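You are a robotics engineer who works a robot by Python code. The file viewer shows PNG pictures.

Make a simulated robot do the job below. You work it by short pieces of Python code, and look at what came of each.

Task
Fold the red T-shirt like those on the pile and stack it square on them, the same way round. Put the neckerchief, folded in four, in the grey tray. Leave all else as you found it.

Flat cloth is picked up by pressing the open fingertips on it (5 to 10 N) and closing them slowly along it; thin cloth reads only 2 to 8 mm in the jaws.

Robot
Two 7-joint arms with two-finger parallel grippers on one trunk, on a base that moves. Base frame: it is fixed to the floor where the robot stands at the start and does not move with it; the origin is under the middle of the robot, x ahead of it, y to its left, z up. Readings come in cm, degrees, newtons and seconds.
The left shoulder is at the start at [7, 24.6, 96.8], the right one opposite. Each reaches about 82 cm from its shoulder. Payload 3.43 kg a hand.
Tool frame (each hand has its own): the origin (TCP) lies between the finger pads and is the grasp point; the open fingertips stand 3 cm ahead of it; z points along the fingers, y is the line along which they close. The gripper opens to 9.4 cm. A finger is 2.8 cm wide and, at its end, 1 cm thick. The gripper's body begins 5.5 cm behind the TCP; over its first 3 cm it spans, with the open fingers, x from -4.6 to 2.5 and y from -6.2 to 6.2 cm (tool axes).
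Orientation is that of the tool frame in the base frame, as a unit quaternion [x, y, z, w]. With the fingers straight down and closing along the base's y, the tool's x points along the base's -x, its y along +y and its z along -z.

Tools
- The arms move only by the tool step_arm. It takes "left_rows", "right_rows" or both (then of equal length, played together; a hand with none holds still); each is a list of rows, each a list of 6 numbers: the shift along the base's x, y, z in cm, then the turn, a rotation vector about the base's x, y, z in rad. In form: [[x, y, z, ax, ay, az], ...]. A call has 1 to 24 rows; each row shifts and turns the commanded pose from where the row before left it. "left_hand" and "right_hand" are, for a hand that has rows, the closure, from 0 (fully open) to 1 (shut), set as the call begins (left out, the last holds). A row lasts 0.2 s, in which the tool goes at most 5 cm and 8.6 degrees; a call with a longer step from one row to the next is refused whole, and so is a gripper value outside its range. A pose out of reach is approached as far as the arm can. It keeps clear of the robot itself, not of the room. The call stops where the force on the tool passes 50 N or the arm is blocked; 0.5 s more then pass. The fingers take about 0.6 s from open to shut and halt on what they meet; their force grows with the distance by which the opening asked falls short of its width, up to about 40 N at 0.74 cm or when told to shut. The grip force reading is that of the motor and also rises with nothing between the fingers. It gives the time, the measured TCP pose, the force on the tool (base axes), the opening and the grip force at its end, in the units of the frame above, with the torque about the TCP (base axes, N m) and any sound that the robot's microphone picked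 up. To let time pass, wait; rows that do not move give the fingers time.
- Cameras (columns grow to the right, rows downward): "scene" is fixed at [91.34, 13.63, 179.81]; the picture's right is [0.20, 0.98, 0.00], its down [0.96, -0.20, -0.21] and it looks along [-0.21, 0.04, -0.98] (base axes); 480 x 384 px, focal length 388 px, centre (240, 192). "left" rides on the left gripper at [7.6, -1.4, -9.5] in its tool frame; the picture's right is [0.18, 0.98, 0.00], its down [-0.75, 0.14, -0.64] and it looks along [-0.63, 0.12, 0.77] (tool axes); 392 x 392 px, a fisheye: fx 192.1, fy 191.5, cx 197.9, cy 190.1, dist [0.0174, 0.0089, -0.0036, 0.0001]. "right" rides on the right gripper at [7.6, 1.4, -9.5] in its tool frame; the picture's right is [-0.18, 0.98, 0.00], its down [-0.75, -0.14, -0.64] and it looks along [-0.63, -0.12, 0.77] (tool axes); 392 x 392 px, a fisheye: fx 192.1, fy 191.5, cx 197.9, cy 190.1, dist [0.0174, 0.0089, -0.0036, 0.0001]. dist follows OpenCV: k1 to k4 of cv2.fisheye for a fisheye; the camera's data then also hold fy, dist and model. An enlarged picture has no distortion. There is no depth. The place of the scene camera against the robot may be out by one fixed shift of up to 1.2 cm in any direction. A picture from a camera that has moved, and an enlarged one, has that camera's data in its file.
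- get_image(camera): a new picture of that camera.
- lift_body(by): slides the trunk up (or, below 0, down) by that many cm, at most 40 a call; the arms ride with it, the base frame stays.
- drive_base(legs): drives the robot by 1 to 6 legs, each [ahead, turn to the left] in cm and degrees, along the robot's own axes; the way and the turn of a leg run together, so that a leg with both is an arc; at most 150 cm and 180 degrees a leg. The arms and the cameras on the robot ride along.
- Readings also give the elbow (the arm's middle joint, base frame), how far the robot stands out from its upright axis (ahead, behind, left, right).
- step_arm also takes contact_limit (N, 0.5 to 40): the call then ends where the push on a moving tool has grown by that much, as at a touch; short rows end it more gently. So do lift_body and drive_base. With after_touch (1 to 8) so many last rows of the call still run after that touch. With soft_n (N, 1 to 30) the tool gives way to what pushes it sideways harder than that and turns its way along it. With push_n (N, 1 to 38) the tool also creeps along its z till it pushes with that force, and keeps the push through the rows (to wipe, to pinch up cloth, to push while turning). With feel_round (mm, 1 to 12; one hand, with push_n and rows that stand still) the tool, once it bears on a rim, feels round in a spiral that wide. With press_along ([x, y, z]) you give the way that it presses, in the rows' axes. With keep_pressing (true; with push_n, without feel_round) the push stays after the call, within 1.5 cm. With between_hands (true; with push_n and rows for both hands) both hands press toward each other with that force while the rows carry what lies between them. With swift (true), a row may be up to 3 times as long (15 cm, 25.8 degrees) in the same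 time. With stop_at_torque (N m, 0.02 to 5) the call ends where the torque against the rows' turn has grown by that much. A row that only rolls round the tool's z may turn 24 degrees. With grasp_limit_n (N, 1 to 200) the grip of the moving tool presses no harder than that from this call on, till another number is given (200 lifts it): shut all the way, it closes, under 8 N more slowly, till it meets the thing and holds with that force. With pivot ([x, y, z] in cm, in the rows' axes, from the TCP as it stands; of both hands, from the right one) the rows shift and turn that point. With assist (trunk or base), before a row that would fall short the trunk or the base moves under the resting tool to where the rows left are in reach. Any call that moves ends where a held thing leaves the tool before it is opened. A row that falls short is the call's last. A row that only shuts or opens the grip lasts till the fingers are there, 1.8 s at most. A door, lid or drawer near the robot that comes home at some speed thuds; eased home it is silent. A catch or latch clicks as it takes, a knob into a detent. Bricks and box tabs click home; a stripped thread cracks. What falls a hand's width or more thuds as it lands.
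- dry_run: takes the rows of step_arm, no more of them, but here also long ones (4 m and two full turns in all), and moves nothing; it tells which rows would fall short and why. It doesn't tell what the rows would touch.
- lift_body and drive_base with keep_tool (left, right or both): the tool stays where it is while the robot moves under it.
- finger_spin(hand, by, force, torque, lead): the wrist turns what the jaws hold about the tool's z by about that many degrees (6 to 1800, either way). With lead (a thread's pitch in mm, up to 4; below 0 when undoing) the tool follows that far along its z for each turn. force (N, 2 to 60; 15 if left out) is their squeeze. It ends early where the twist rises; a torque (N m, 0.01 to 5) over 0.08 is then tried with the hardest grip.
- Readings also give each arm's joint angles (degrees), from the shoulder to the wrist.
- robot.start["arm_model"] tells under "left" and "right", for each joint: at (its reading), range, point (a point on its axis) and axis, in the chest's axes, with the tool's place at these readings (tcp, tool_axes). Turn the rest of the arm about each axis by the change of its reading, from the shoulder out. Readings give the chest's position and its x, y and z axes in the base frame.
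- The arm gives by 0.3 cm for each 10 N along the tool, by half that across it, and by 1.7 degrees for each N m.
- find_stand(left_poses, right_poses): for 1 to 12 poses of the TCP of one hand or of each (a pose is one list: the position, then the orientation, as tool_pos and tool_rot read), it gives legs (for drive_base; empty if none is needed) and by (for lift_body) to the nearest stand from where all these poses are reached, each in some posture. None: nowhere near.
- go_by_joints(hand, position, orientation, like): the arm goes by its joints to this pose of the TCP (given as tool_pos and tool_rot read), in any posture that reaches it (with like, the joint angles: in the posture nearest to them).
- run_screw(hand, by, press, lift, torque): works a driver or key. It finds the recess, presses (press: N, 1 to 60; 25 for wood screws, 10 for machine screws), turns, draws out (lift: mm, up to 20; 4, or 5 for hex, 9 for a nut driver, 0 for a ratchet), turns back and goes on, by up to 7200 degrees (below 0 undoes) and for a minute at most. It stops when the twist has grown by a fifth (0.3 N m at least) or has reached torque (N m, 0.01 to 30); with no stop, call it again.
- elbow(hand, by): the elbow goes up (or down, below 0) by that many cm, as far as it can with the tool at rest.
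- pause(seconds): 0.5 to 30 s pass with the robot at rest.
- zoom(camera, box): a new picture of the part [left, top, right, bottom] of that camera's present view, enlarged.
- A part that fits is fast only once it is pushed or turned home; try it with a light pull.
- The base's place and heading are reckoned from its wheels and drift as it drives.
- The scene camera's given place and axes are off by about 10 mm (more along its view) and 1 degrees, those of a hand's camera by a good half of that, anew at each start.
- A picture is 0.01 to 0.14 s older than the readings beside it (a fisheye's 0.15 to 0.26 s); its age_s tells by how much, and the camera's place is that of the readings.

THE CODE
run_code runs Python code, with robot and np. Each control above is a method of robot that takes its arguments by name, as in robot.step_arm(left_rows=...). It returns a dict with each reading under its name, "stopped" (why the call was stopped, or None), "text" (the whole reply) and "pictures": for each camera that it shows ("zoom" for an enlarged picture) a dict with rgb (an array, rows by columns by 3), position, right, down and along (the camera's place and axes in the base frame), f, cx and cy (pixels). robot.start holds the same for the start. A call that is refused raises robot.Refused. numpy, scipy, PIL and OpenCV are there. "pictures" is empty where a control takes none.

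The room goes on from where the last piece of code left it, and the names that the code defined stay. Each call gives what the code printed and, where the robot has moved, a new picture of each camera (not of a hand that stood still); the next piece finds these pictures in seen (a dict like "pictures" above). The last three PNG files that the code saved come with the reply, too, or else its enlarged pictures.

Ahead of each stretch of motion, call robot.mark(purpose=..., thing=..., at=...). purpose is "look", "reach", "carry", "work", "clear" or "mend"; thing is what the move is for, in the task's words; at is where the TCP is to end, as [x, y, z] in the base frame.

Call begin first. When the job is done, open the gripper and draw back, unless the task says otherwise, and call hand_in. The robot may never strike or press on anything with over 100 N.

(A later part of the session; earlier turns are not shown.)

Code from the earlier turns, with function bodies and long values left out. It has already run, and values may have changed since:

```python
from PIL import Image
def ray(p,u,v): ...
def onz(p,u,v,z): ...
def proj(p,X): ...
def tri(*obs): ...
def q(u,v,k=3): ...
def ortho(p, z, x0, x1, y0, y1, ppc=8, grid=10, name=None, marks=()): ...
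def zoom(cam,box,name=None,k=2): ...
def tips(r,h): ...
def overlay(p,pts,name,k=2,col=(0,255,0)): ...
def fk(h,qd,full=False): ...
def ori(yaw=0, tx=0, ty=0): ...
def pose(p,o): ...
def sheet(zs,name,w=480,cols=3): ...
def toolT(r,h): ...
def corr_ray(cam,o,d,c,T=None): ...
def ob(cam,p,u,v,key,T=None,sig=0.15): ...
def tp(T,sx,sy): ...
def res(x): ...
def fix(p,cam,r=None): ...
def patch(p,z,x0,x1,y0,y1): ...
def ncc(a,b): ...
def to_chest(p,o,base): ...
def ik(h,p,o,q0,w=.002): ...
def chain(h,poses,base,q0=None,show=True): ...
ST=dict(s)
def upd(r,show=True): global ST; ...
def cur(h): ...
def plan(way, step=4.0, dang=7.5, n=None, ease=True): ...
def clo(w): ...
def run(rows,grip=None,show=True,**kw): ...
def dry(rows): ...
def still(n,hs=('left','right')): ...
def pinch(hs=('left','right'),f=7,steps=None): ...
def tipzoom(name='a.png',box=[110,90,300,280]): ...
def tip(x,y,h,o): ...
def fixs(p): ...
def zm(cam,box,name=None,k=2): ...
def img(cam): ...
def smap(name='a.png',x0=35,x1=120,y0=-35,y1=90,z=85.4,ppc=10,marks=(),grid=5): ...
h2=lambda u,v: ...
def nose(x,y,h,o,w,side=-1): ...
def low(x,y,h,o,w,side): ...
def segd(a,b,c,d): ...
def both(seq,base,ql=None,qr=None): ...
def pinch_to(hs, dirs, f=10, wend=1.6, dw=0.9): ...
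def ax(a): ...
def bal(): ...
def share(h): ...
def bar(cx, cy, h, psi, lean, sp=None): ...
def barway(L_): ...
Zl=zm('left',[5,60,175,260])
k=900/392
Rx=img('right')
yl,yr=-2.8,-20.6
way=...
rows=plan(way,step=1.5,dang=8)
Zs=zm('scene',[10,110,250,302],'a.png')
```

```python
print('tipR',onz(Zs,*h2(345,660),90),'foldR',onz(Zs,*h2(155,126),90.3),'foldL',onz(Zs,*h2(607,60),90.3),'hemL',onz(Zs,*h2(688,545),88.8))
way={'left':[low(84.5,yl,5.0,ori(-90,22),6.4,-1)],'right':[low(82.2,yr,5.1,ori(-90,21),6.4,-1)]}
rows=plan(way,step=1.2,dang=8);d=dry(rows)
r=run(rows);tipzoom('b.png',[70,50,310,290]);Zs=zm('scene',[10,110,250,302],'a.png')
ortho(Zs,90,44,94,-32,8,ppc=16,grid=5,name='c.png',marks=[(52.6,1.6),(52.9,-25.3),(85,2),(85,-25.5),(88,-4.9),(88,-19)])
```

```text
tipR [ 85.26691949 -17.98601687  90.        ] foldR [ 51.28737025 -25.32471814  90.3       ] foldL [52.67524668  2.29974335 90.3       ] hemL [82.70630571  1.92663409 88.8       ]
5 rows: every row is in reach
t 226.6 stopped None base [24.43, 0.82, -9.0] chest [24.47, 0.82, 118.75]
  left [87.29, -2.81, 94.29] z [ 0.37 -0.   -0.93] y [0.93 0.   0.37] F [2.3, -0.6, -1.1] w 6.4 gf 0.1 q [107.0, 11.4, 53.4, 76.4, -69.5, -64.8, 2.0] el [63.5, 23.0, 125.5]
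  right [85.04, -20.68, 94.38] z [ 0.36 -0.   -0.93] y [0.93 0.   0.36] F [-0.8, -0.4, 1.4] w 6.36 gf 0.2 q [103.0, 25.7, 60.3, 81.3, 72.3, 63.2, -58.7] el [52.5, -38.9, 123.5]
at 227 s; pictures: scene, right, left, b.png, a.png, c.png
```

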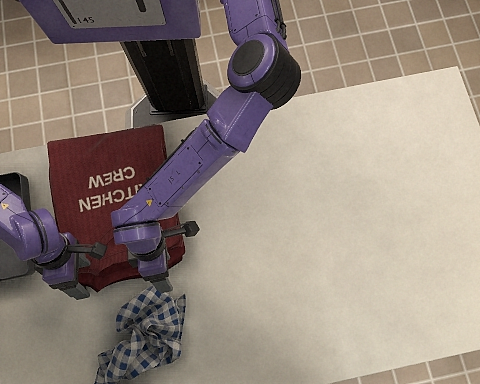

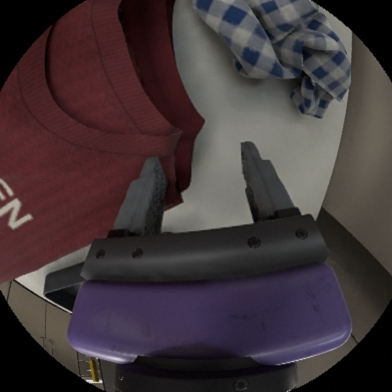

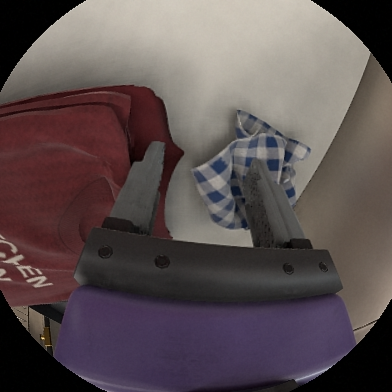

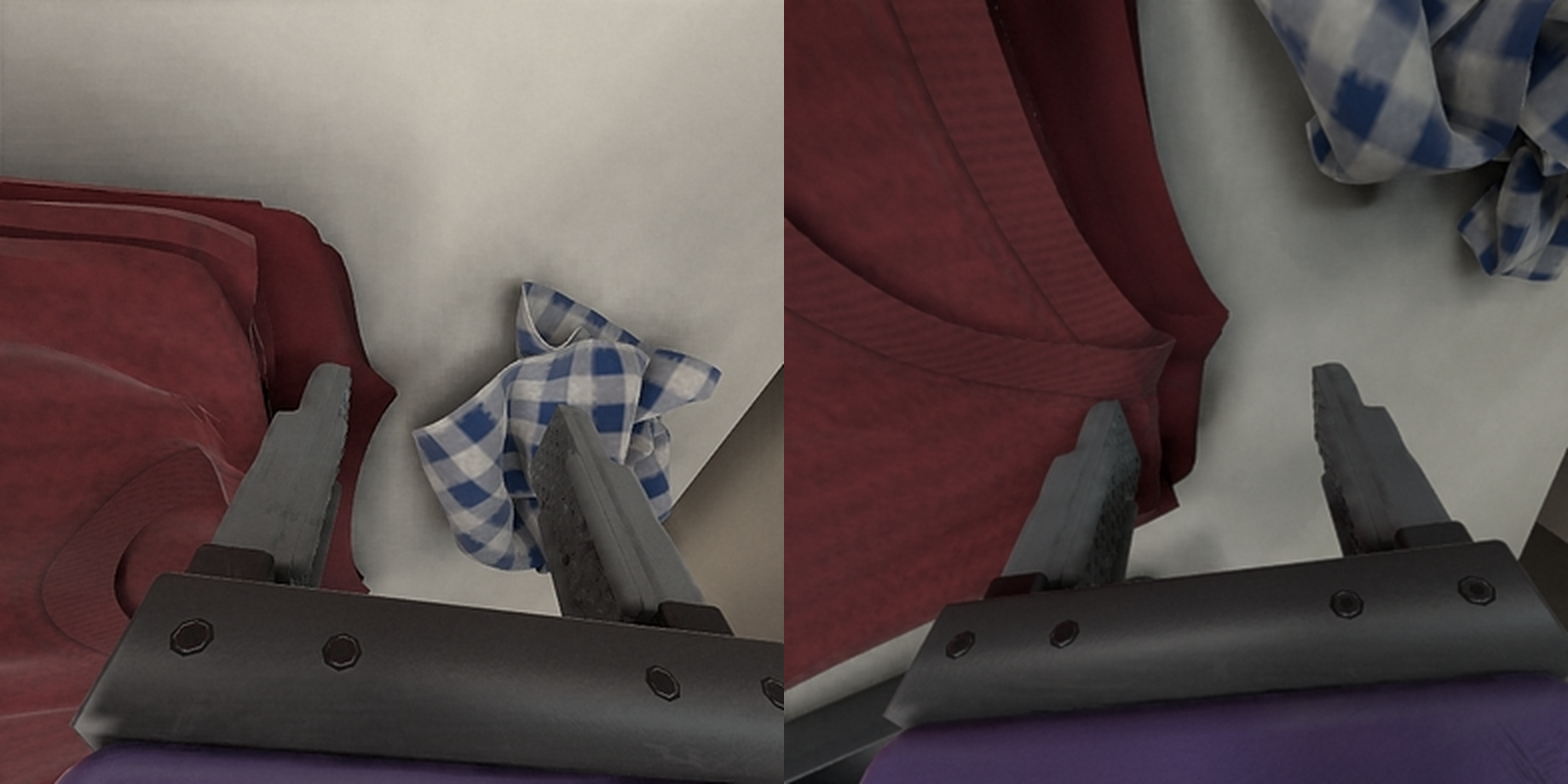

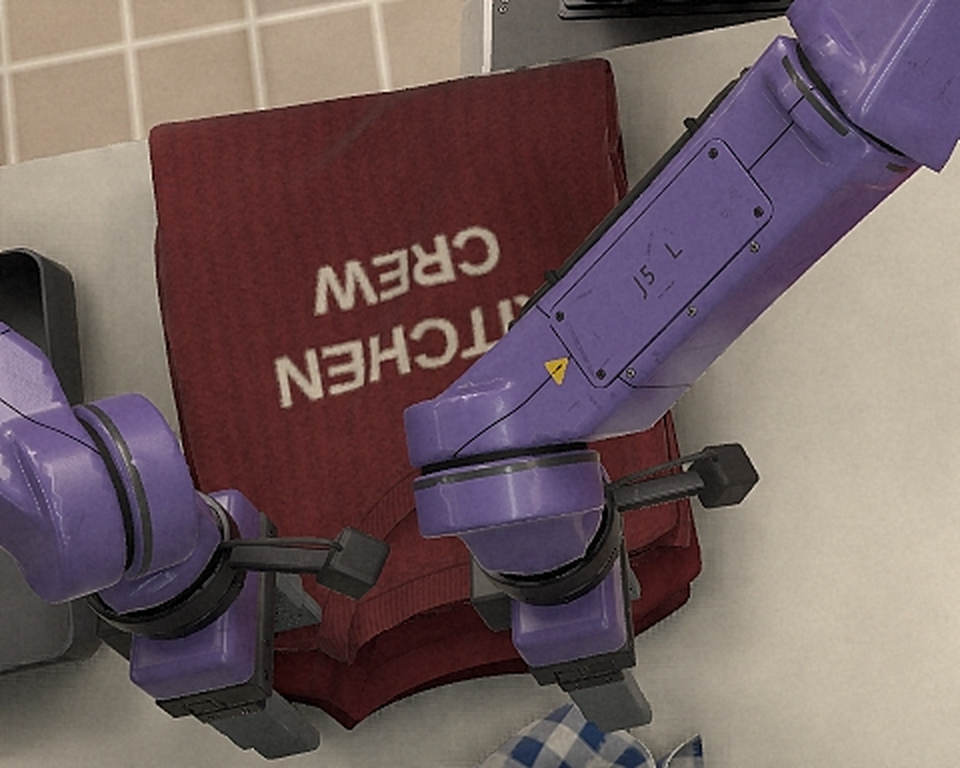

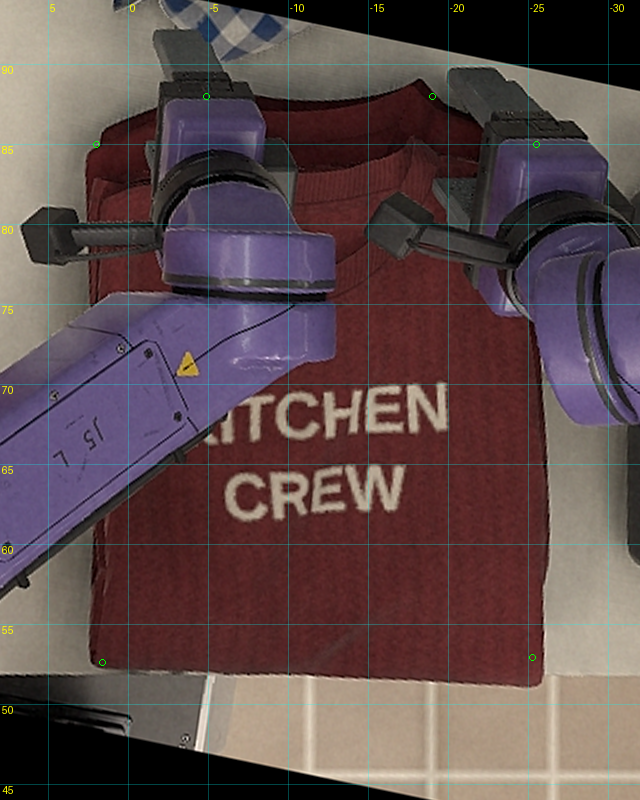

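```python
robot.mark(purpose='clear',thing='red T-shirt',at=[86,9,104])
way={'left':[(cur('left')[0]+[.5,.5,4],ori(-90,20)),((85,10,104),ori(-90,18))],'right':[(cur('right')[0]+[.3,-.3,4],ori(-90,20)),((84,-27,103),ori(-90,18))]}
rows=plan(way,step=3.5);d=dry(rows)
r=run(rows);Zs=zm('scene',[10,110,250,302],'a.png')
ortho(Zs,90,44,94,-32,8,ppc=18,grid=5,name='c.png',marks=[(52.6,1.6),(52.9,-25.3),(85,2),(85,-25.5),(88,-4.9),(88,-19)])
Zl=zm('left',[40,90,260,260],'b.png')
```

```text
6 rows: every row is in reach
t 228.7 stopped None base [24.43, 0.82, -9.0] chest [24.5, 0.79, 118.79]
  left [85.05, 9.96, 104.01] z [ 0.31  0.   -0.95] y [ 0.95 -0.    0.31] F [2.2, -0.4, -0.9] w 6.4 gf 0.2 q [122.2, 36.3, 53.9, 96.3, -61.0, -75.6, -5.8] el [59.2, 35.7, 130.5]
  right [84.04, -27.0, 103.06] z [ 0.31  0.01 -0.95] y [ 0.95 -0.    0.31] F [0.5, -0.5, 0.5] w 6.36 gf 0.0 q [112.8, 34.8, 61.1, 83.5, 79.5, 73.4, -74.1] el [48.8, -42.5, 127.2]
at 229 s; pictures: scene, right, left, a.png, c.png, b.png
```

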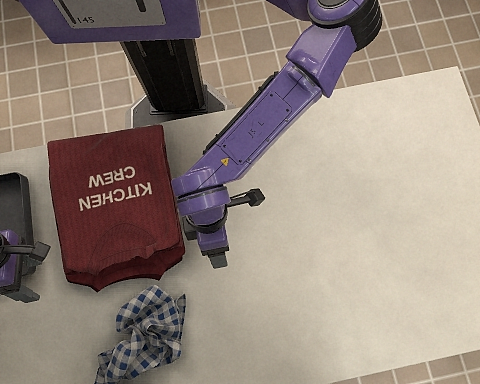

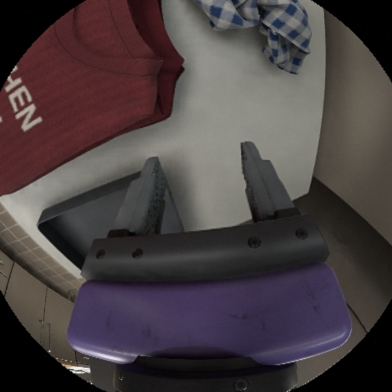

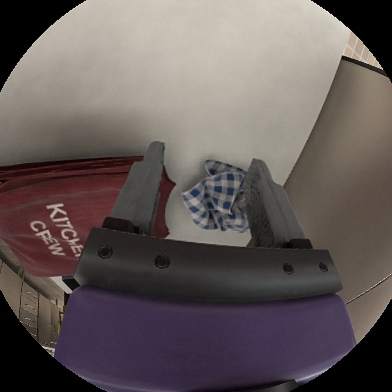

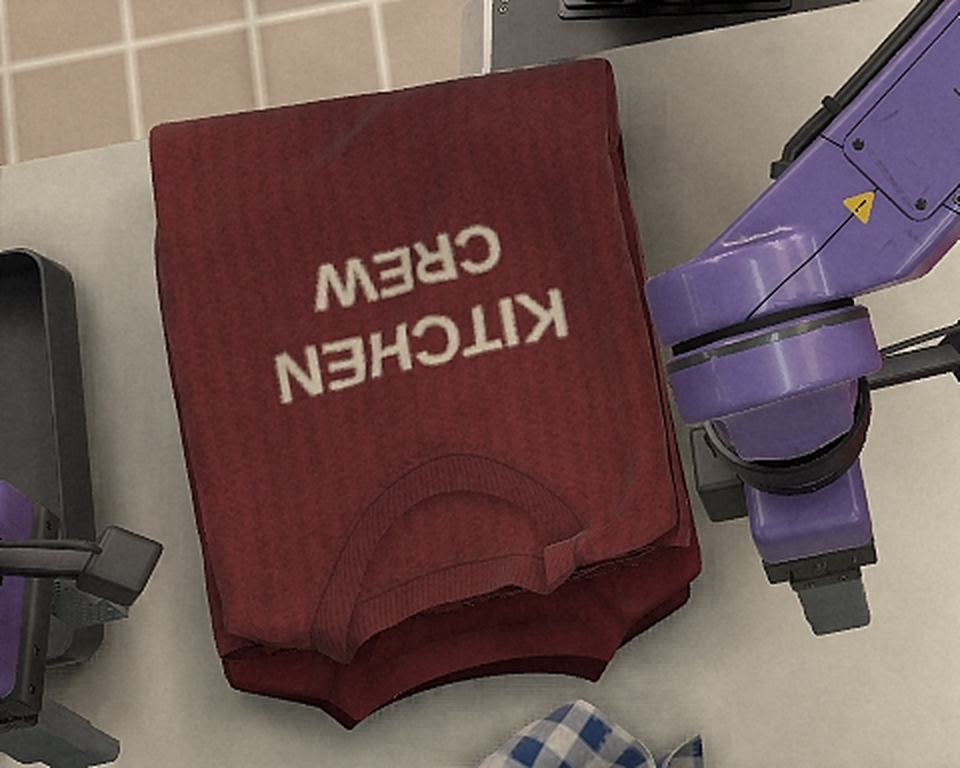

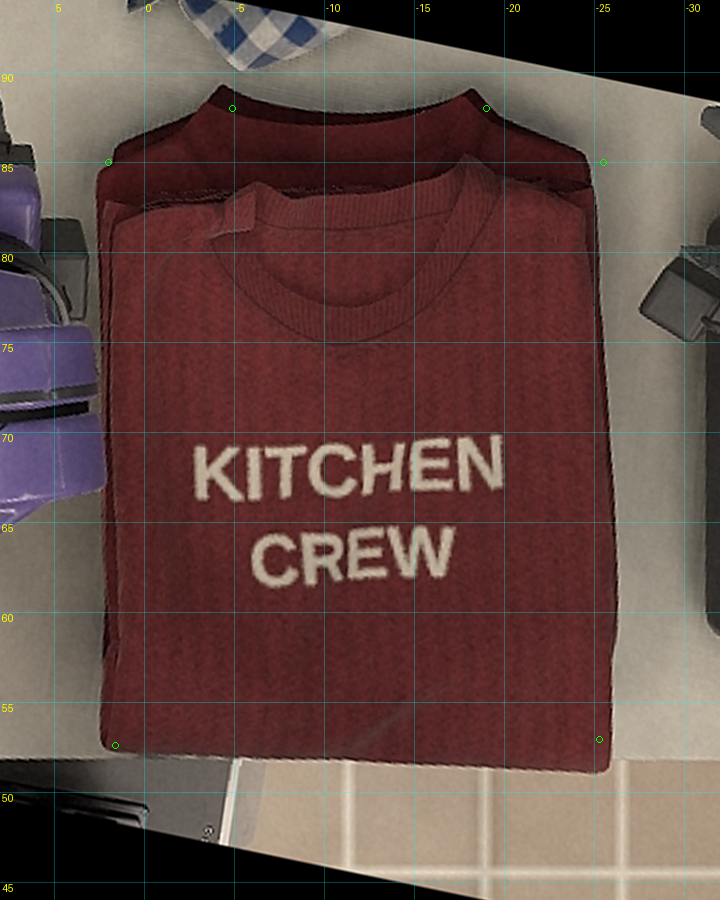

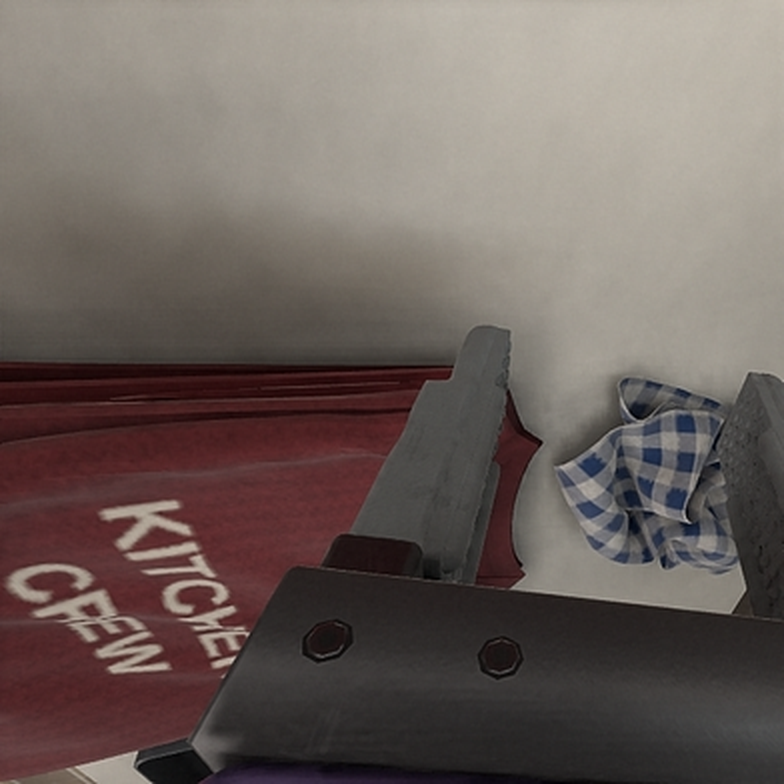

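```python
robot.mark(purpose='work',thing='red T-shirt',at=[85.8,-0.8,93.2])
yl,yr=-0.7,-22.6;oo=ori(-90,18)
way={'left':[low(80.3,yl+1,8,oo,6.4,-1),low(80.3,yl,5.2,oo,6.4,-1)],'right':[low(80.6,yr-.5,8,oo,6.4,-1),low(80.6,yr,5.2,oo,6.4,-1)]}
rows=plan(way,step=3);r=run(rows,show=False)
F0={h:np.array(ST[h+'_contact_force']) for h in('left','right')}
r=run({h:np.r_[np.tile([0,0,-.43,0,0,0],(3,1)),np.zeros((2,6))] for h in F0});print({h:(np.array(ST[h+'_mean force'])-F0[h]).round(1) for h in F0})
tipzoom('b.png',[70,50,310,290])
```

```text
t 231.7 stopped None base [24.44, 0.82, -9.0] chest [24.23, 0.88, 118.73]
  left [83.25, -0.63, 93.75] z [ 0.31 -0.   -0.95] y [0.95 0.   0.31] F [4.3, 0.4, 12.7] w 6.32 gf 0.1 q [109.4, 16.9, 53.0, 86.6, -68.6, -65.7, 4.8] el [63.2, 25.9, 126.5]
  right [83.54, -22.51, 93.68] z [ 0.3  -0.   -0.95] y [0.95 0.   0.3 ] F [0.9, -0.5, 12.3] w 6.32 gf 0.1 q [103.1, 28.2, 59.5, 82.2, 74.7, 64.8, -62.4] el [51.8, -40.0, 123.3]
{'left': array([ 2.2,  0.4, 12. ]), 'right': array([ 0.4, -0.6,  9.9])}
at 232 s; pictures: scene, right, left, b.png
```

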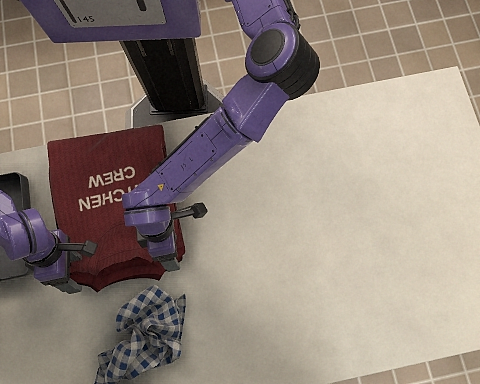

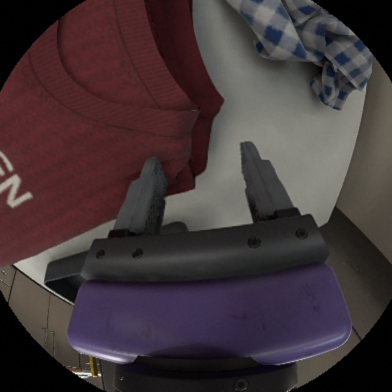

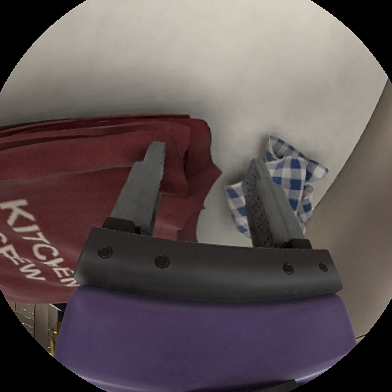

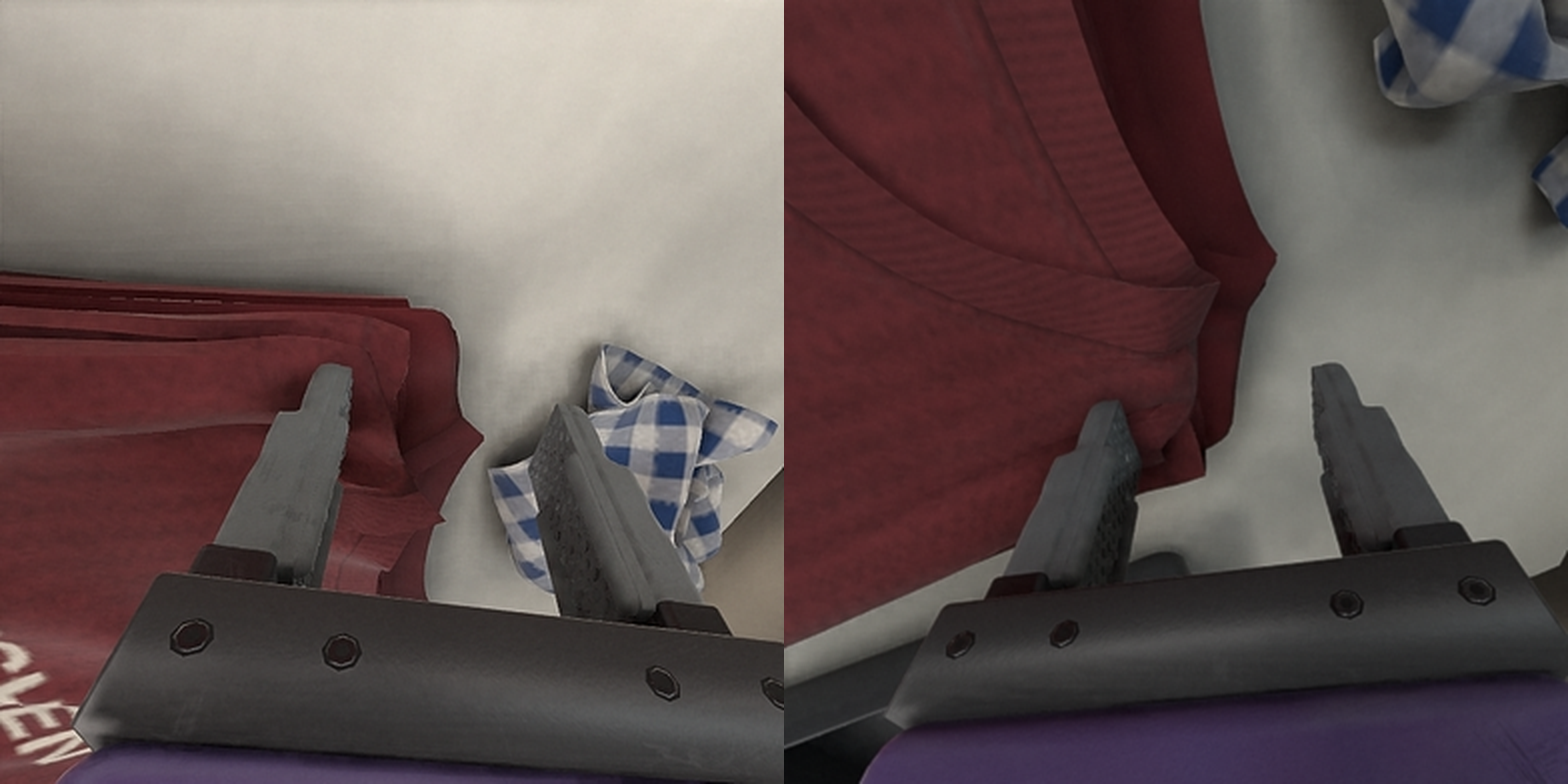

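```python
r=run(still(3),push_n=2.5)
r=run({h:np.tile([.5,0,0,0,0,0],(3,1)) for h in F0},push_n=2.5)
Zs=zm('scene',[10,110,250,302],'a.png')
ortho(Zs,90,44,94,-32,8,ppc=18,grid=5,name='c.png',marks=[(52.6,1.6),(52.9,-25.3),(85,2),(85,-25.5),(88,-4.9),(88,-19)]);tipzoom('b.png',[70,50,310,290])
```

```text
t 233.0 stopped None base [24.43, 0.82, -9.0] chest [24.36, 0.86, 118.69]
  left [83.21, -0.63, 93.82] z [ 0.31 -0.   -0.95] y [0.95 0.   0.31] F [3.3, 0.1, 6.8] w 6.36 gf 0.0 q [109.8, 17.0, 52.9, 87.1, -68.5, -65.8, 5.0] el [63.2, 25.9, 126.6]
  right [83.5, -22.51, 93.76] z [ 0.3  -0.   -0.95] y [0.95 0.   0.3 ] F [1.7, 0.1, 7.0] w 6.32 gf 0.0 q [103.4, 28.5, 59.5, 82.8, 74.6, 64.9, -62.1] el [51.7, -40.1, 123.4]
t 234.6 stopped None base [24.43, 0.82, -9.0] chest [24.39, 0.83, 118.7]
  left [84.53, -0.62, 93.93] z [ 0.31 -0.   -0.95] y [0.95 0.   0.31] F [0.4, -0.8, -0.3] w 6.4 gf 0.4 q [108.8, 16.4, 53.2, 83.8, -67.2, -66.1, 2.3] el [63.3, 25.61, 126.2]
  right [84.8, -22.52, 93.92] z [ 0.3  -0.   -0.95] y [0.95 0.   0.3 ] F [-1.5, -0.3, 2.7] w 6.36 gf 0.7 q [102.5, 26.6, 60.2, 78.7, 76.2, 65.5, -64.9] el [52.3, -39.3, 123.1]
at 237 s; pictures: scene, right, left, a.png, c.png, b.png
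```

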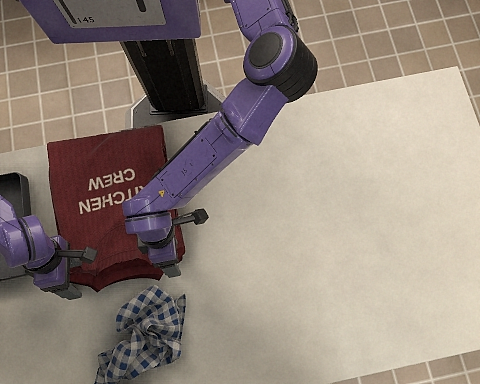

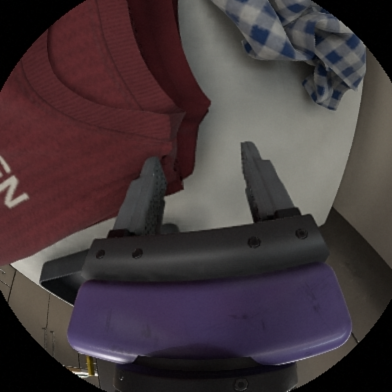

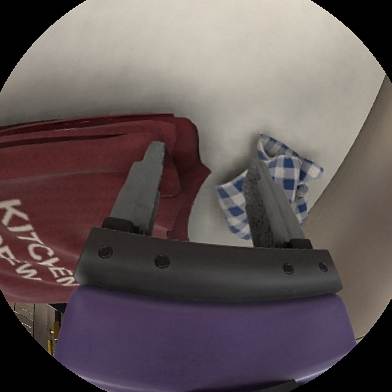

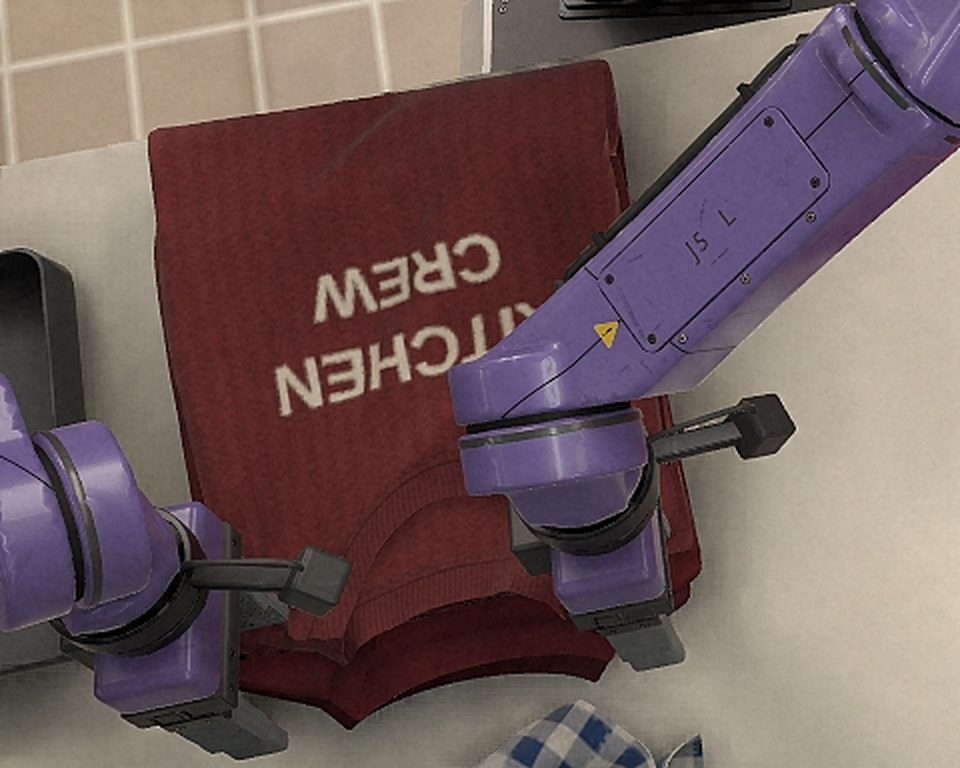

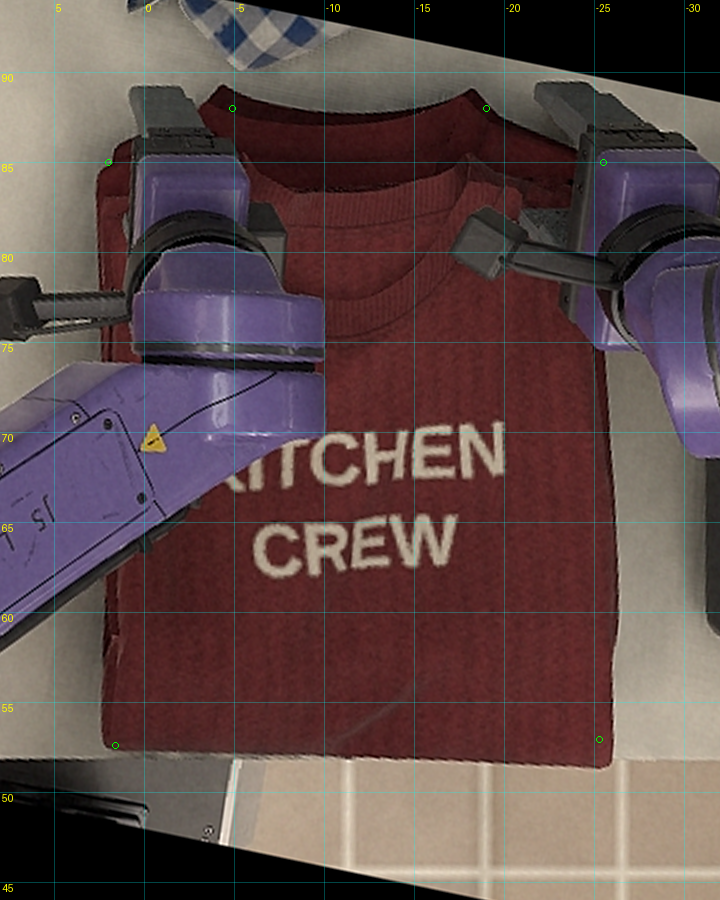

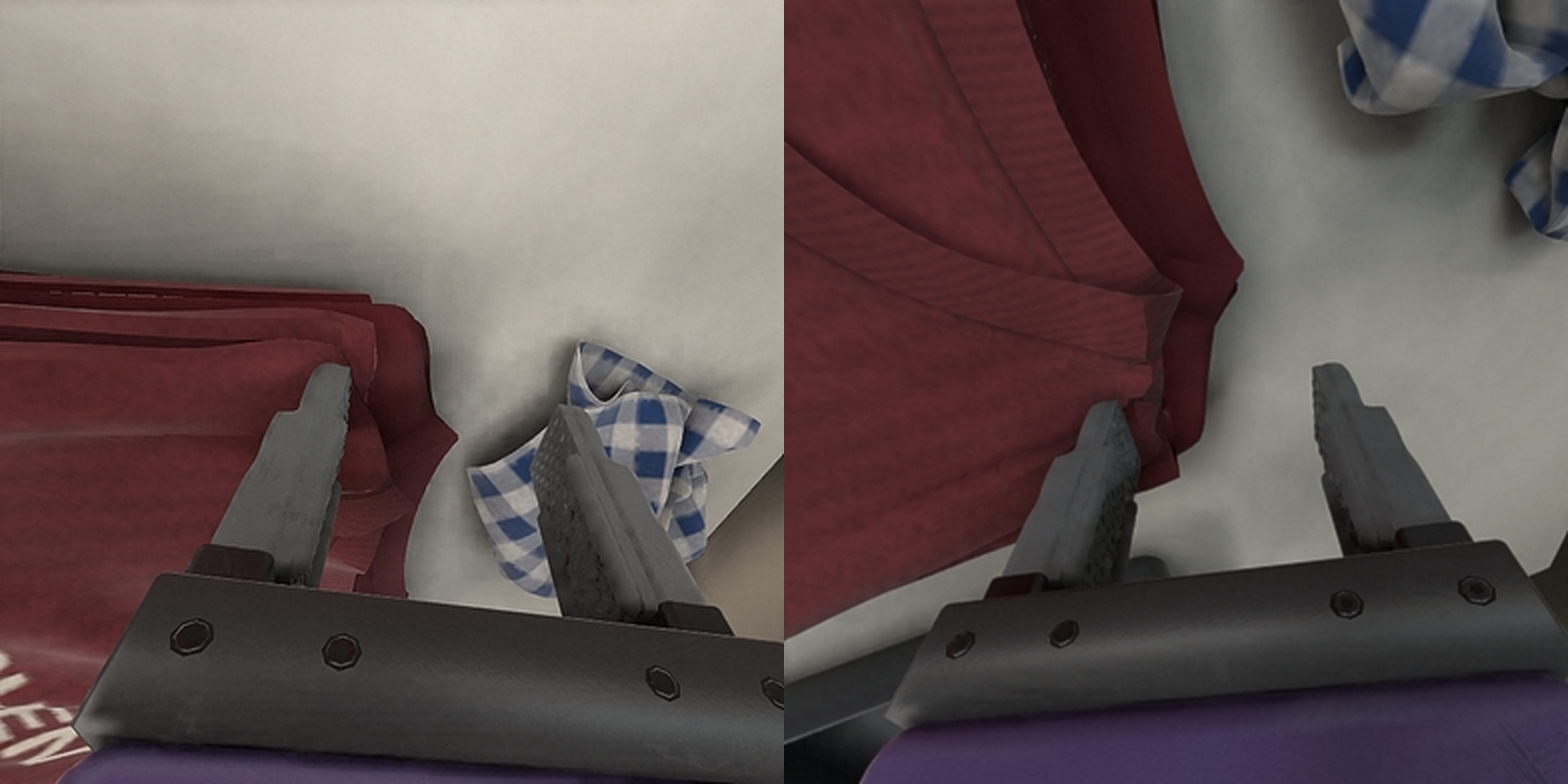

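```python
robot.mark(purpose='clear',thing='red T-shirt',at=[86,2,106])
way={'left':[(cur('left')[0]+[-.3,0,3],ori(-90,18)),((85,2,106),ori(-90,18))],'right':[(cur('right')[0]+[-.3,0,3],ori(-90,18)),((85,-24,106),ori(-90,18))]}
rows=plan(way,step=3.5);d=dry(rows)
r=run(rows)
robot.mark(purpose='reach',thing='neckerchief',at=[98,0,106])
r=upd(robot.drive_base(legs=[[13,5]]))
Zs=zm('scene',[10,110,250,302],'a.png')
```

```text
4 rows: every row is in reach
t 239.7 stopped None base [24.43, 0.82, -9.0] chest [24.45, 0.84, 118.74]
  left [84.99, 1.98, 105.95] z [ 0.31  0.   -0.95] y [ 0.95 -0.    0.31] F [2.0, -0.2, -1.3] w 6.4 gf 0.1 q [121.4, 22.5, 56.6, 87.0, -54.2, -77.8, -1.9] el [60.8, 28.9, 131.8]
  right [85.08, -23.97, 105.94] z [ 0.32 -0.01 -0.95] y [ 0.95 -0.    0.32] F [0.4, -0.4, -0.1] w 6.36 gf 0.1 q [114.6, 29.3, 62.3, 79.5, 80.8, 77.1, -73.9] el [50.1, -40.2, 128.5]
t 241.4 stopped None base [37.02, -0.35, -4.3] chest [37.47, -0.58, 118.73]
  left [97.72, 5.55, 105.74] z [ 0.31  0.03 -0.95] y [0.95 0.08 0.31] F [2.1, 0.0, -0.8] w 6.4 gf 0.0 q [121.4, 22.4, 56.6, 86.9, -54.2, -77.8, -1.8] el [71.1, 30.4, 131.8]
  right [99.87, -20.35, 105.79] z [ 0.31  0.02 -0.95] y [0.95 0.07 0.31] F [-0.2, -0.7, 0.1] w 6.36 gf 0.0 q [114.7, 29.3, 62.2, 79.7, 80.8, 77.1, -73.8] el [66.1, -39.3, 128.6]
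at 241 s; pictures: scene, right, left, a.png
```

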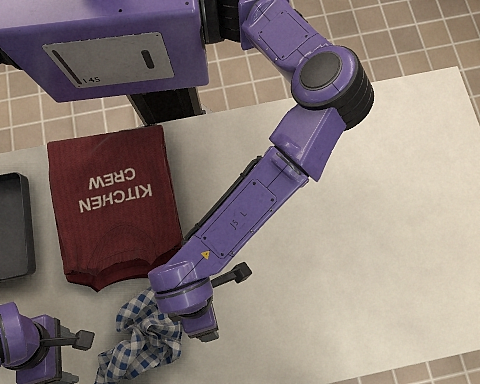

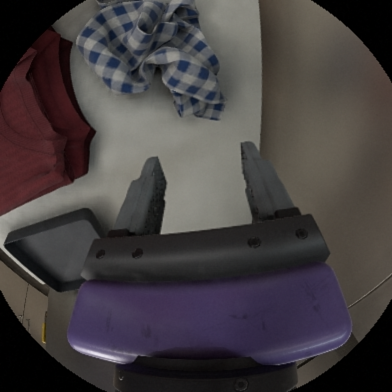

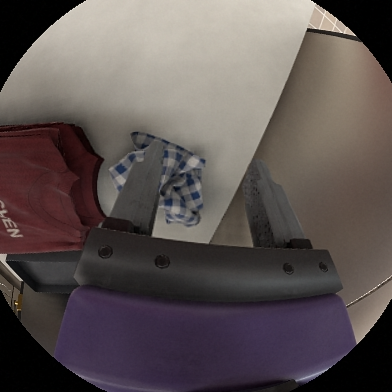

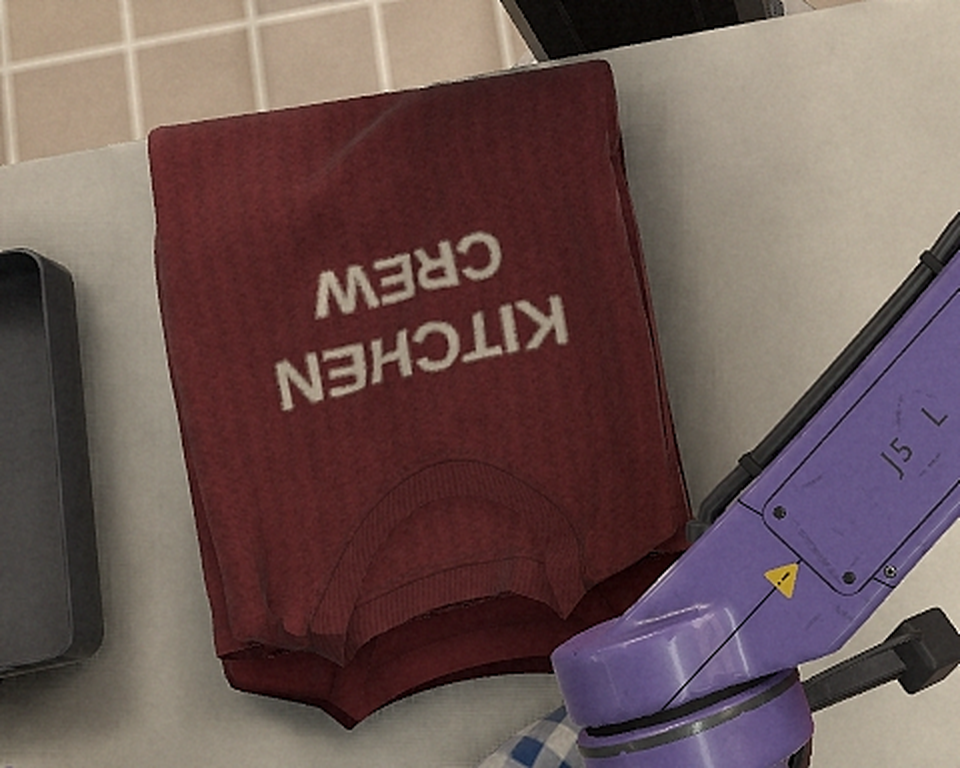

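```python
NR=zm('right',[70,0,235,135],'a.png',k=3);NL=zm('left',[100,120,220,240],'b.png',k=3)
NS0=Image.open('z2.png').resize((1200,960),Image.LANCZOS);NS0.save('c.png')
```

```text
at 241 s; pictures: a.png, b.png, c.png
```

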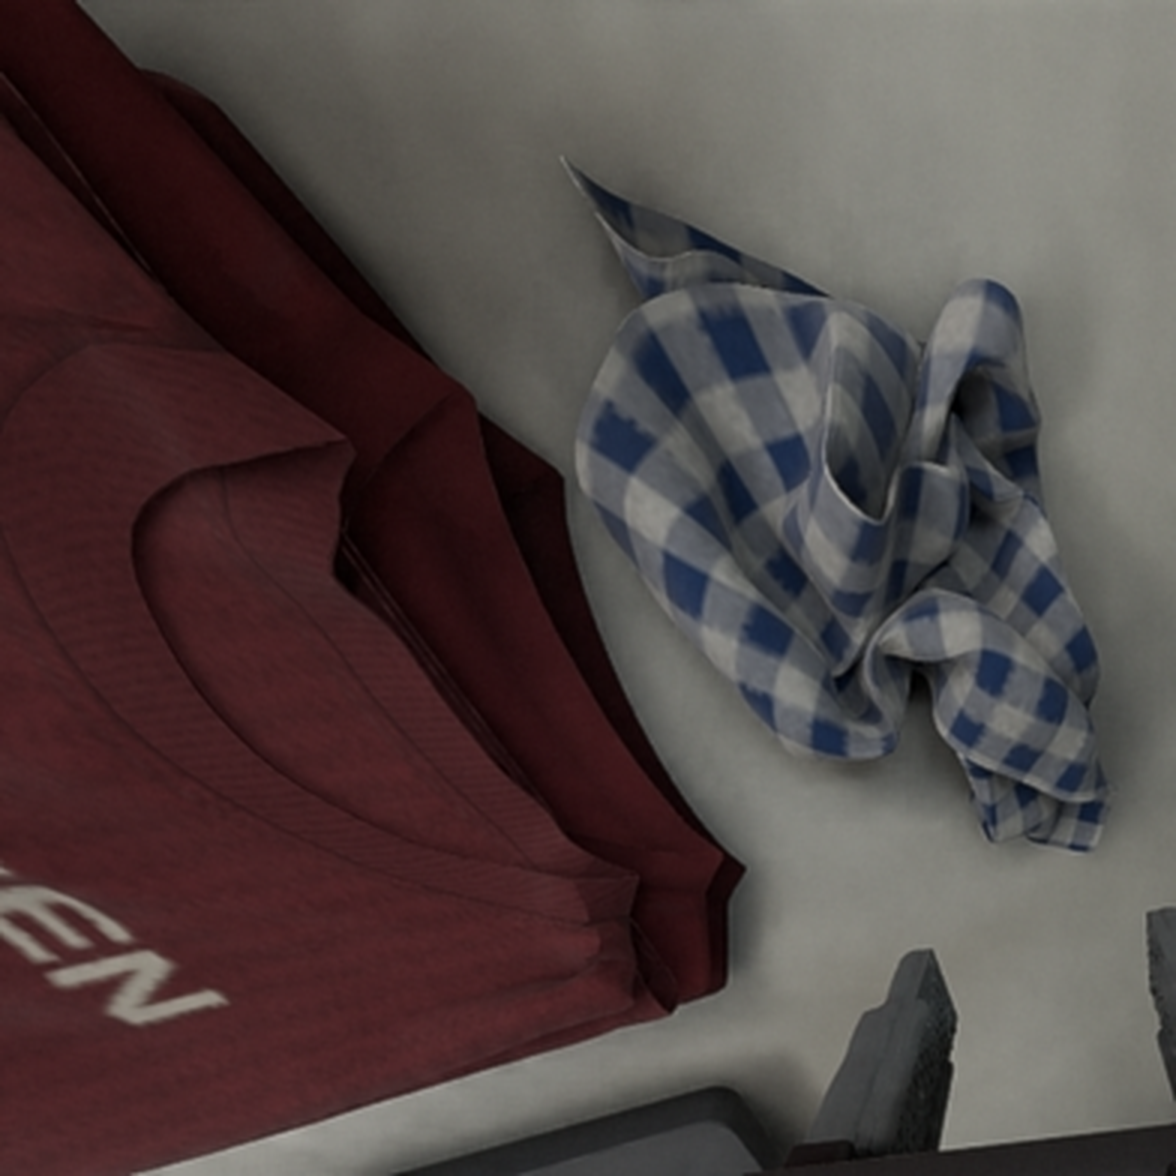

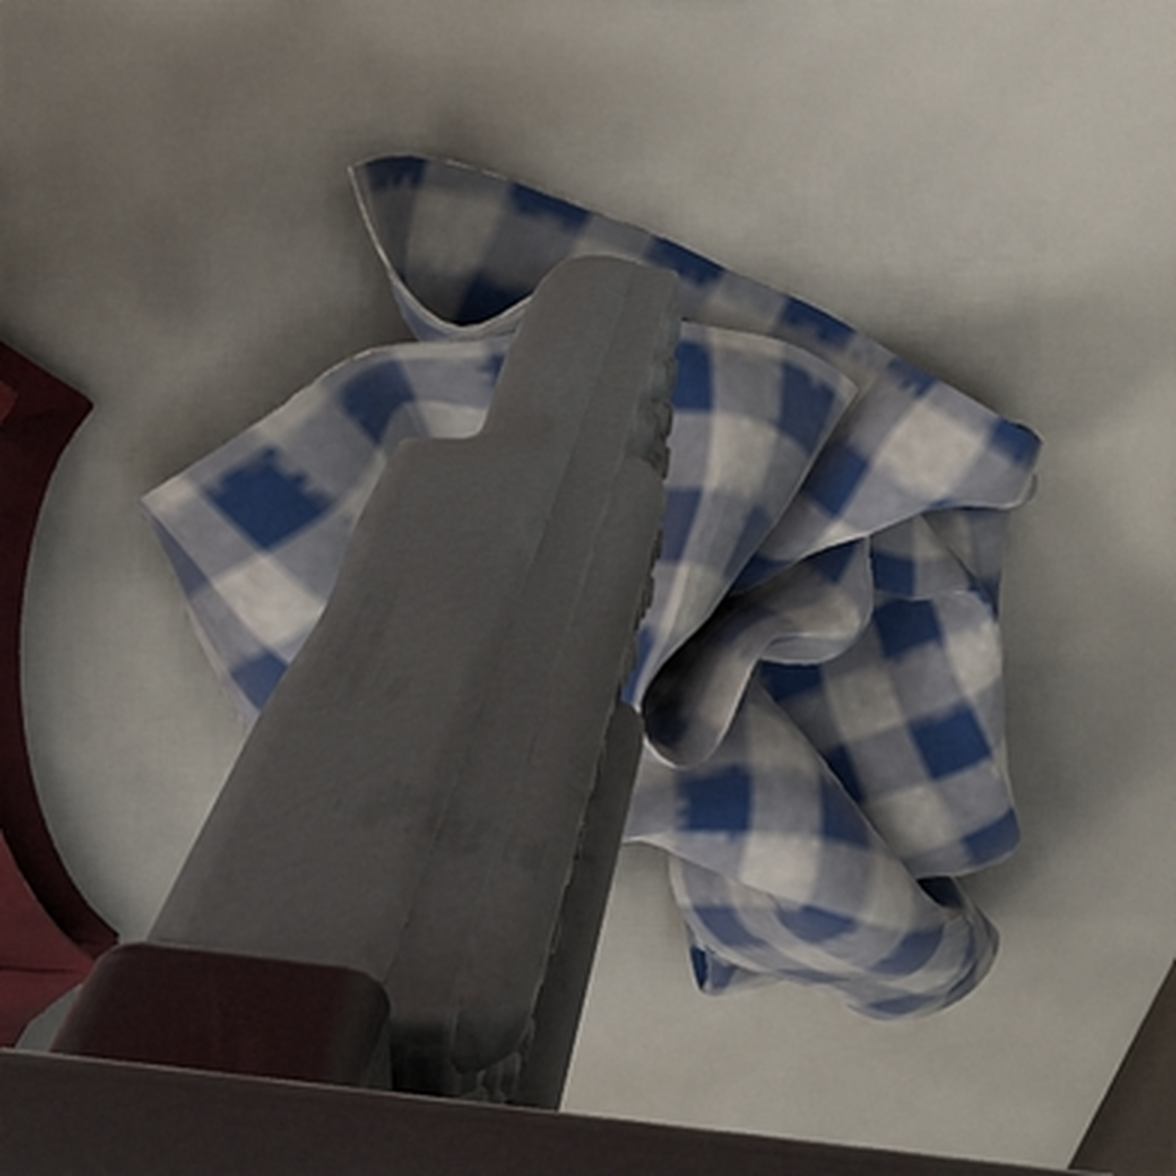

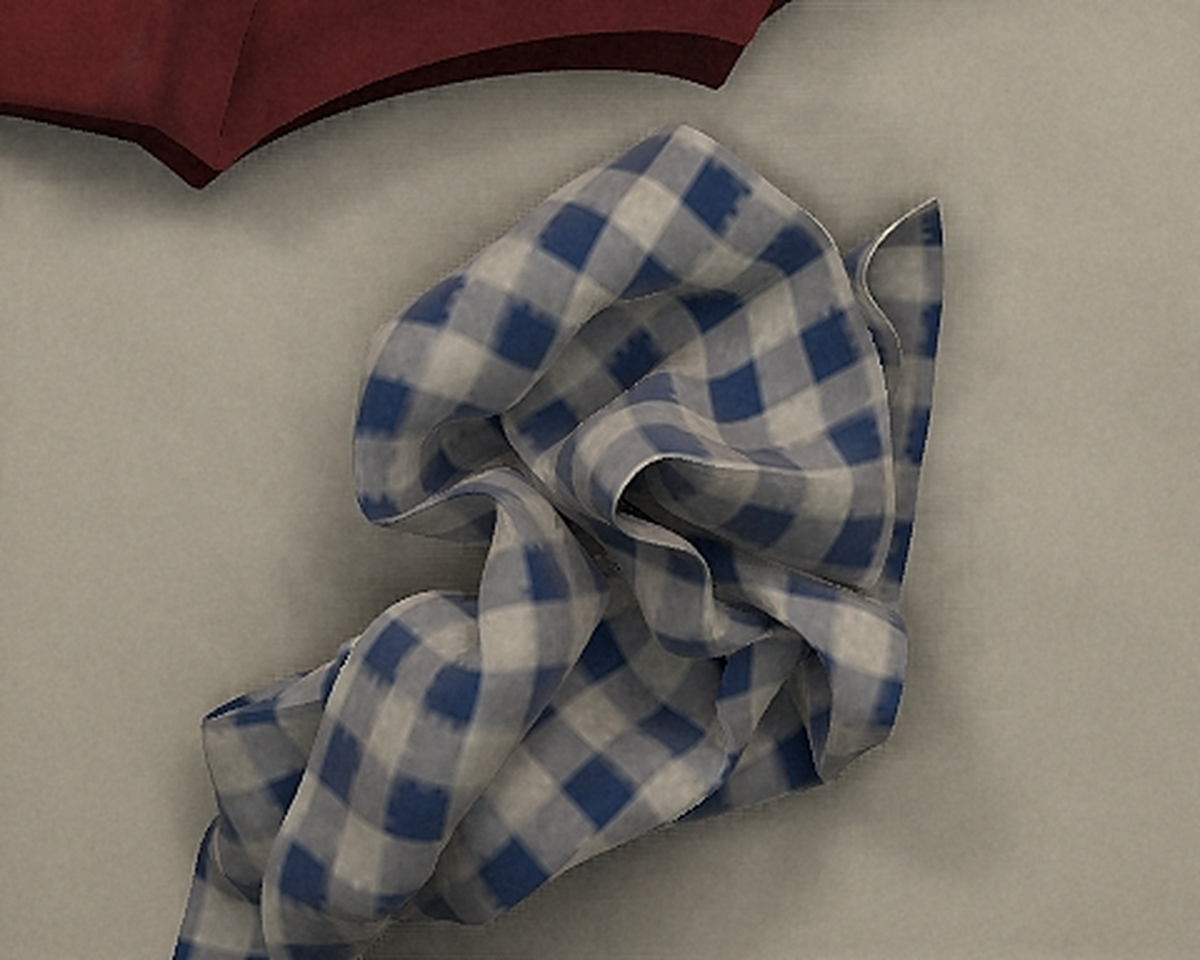

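```python
NS=zm('scene',[80,270,210,384])
q25=lambda u,v:q(u,v,2.5)
print('A LR',tri((NL,*q(350,168)),(NR,*q(563,158))),'all',tri((NS,*q25(938,200)),(NL,*q(350,168)),(NR,*q(563,158))))
print('B LR',tri((NL,*q(143,497)),(NR,*q(578,465))),tri((NS,*q25(683,127)),(NL,*q(143,497))))
print('C',tri((NL,*q(858,390)),(NR,*q(832,315))))
print('hem2',tri((NS,*q25(868,275)),(NL,*q(440,322))),tri((NR,*q(630,245)),(NL,*q(420,310))))
print('hem1',tri((NS,*q25(935,330)),(NL,*q(550,198))),tri((NS,*q25(922,435)),(NL,*q(690,252))),tri((NS,*q25(897,710)),(NL,*q(1040,435))))
Rx=img('right');Sx=img('scene')
a=ortho(Rx,85,50,92,-62,-22,ppc=14,grid=5);b=ortho(Rx,90,50,92,-62,-22,ppc=14,grid=5)
im=Image.new('RGB',(1130,590));im.paste(a,(0,0));im.paste(b,(570,0));im.save('a.png')
```

```text
A LR (array([9.38507657e+01, 1.37102919e-02, 8.57496000e+01]), [0.05, 0.05]) all (array([93.69630706,  0.14119296, 85.63630985]), [0.36, 0.26, 0.12])
B LR (array([90.71323645, -6.03858476, 86.80840612]), [0.06, 0.06]) (array([90.34952995, -6.07078795, 86.75887842]), [0.3, 0.3])
C (array([101.65462481,  -2.76177206,  87.26052522]), [1.36, 1.36])
hem2 (array([95.10092483, -1.44058444, 88.10299863]), [0.16, 0.16]) (array([94.96106218, -1.848511  , 86.95320442]), [0.08, 0.08])
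hem1 (array([97.00969197, -0.25267932, 85.55538777]), [0.22, 0.22]) (array([99.66250658, -1.06280464, 85.43674166]), [0.23, 0.23]) (array([105.9315556 ,  -2.23712298,  89.13965431]), [0.21, 0.21])
at 241 s; pictures: a.png
```

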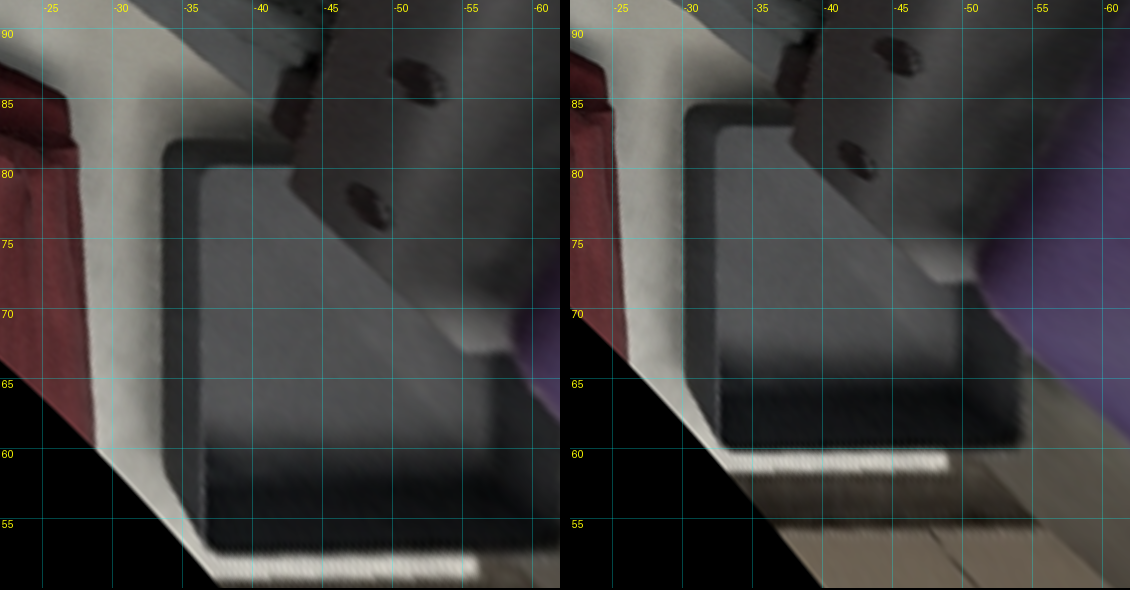

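```python
oA=ori(-8,10)
way={'left':[tip(93,1.5,9,ori(-35,12)),tip(91.4,-0.3,2.2,oA)]}
rows=plan(way,step=3.5,dang=8);d=dry(rows)
if 'every row' in d['text']:
    robot.mark(purpose='reach',thing='neckerchief',at=[93.9,-0.6,88.5])
    r=run(rows,grip=dict(left=3.2));NL2=zm('left',[120,90,280,250],'a.png',k=3)
```

```text
11 rows: every row is in reach
t 244.2 stopped None base [37.02, -0.35, -4.3] chest [37.25, -0.6, 118.68]
  left [90.69, -0.3, 90.22] z [ 0.18  0.   -0.98] y [0.14 0.99 0.03] F [1.1, 0.3, -0.5] w 3.2 gf 0.0 q [116.5, 4.6, 39.9, 89.4, -52.1, -52.3, 76.9] el [73.0, 21.9, 129.6]
  right [99.68, -20.36, 105.92] z [ 0.31  0.02 -0.95] y [0.95 0.07 0.31] F [0.3, -0.7, 0.6] w 6.36 gf 0.0 q [114.7, 29.3, 62.3, 79.6, 80.8, 77.2, -73.9] el [66.1, -39.3, 128.5]
at 244 s; pictures: scene, left, a.png
```

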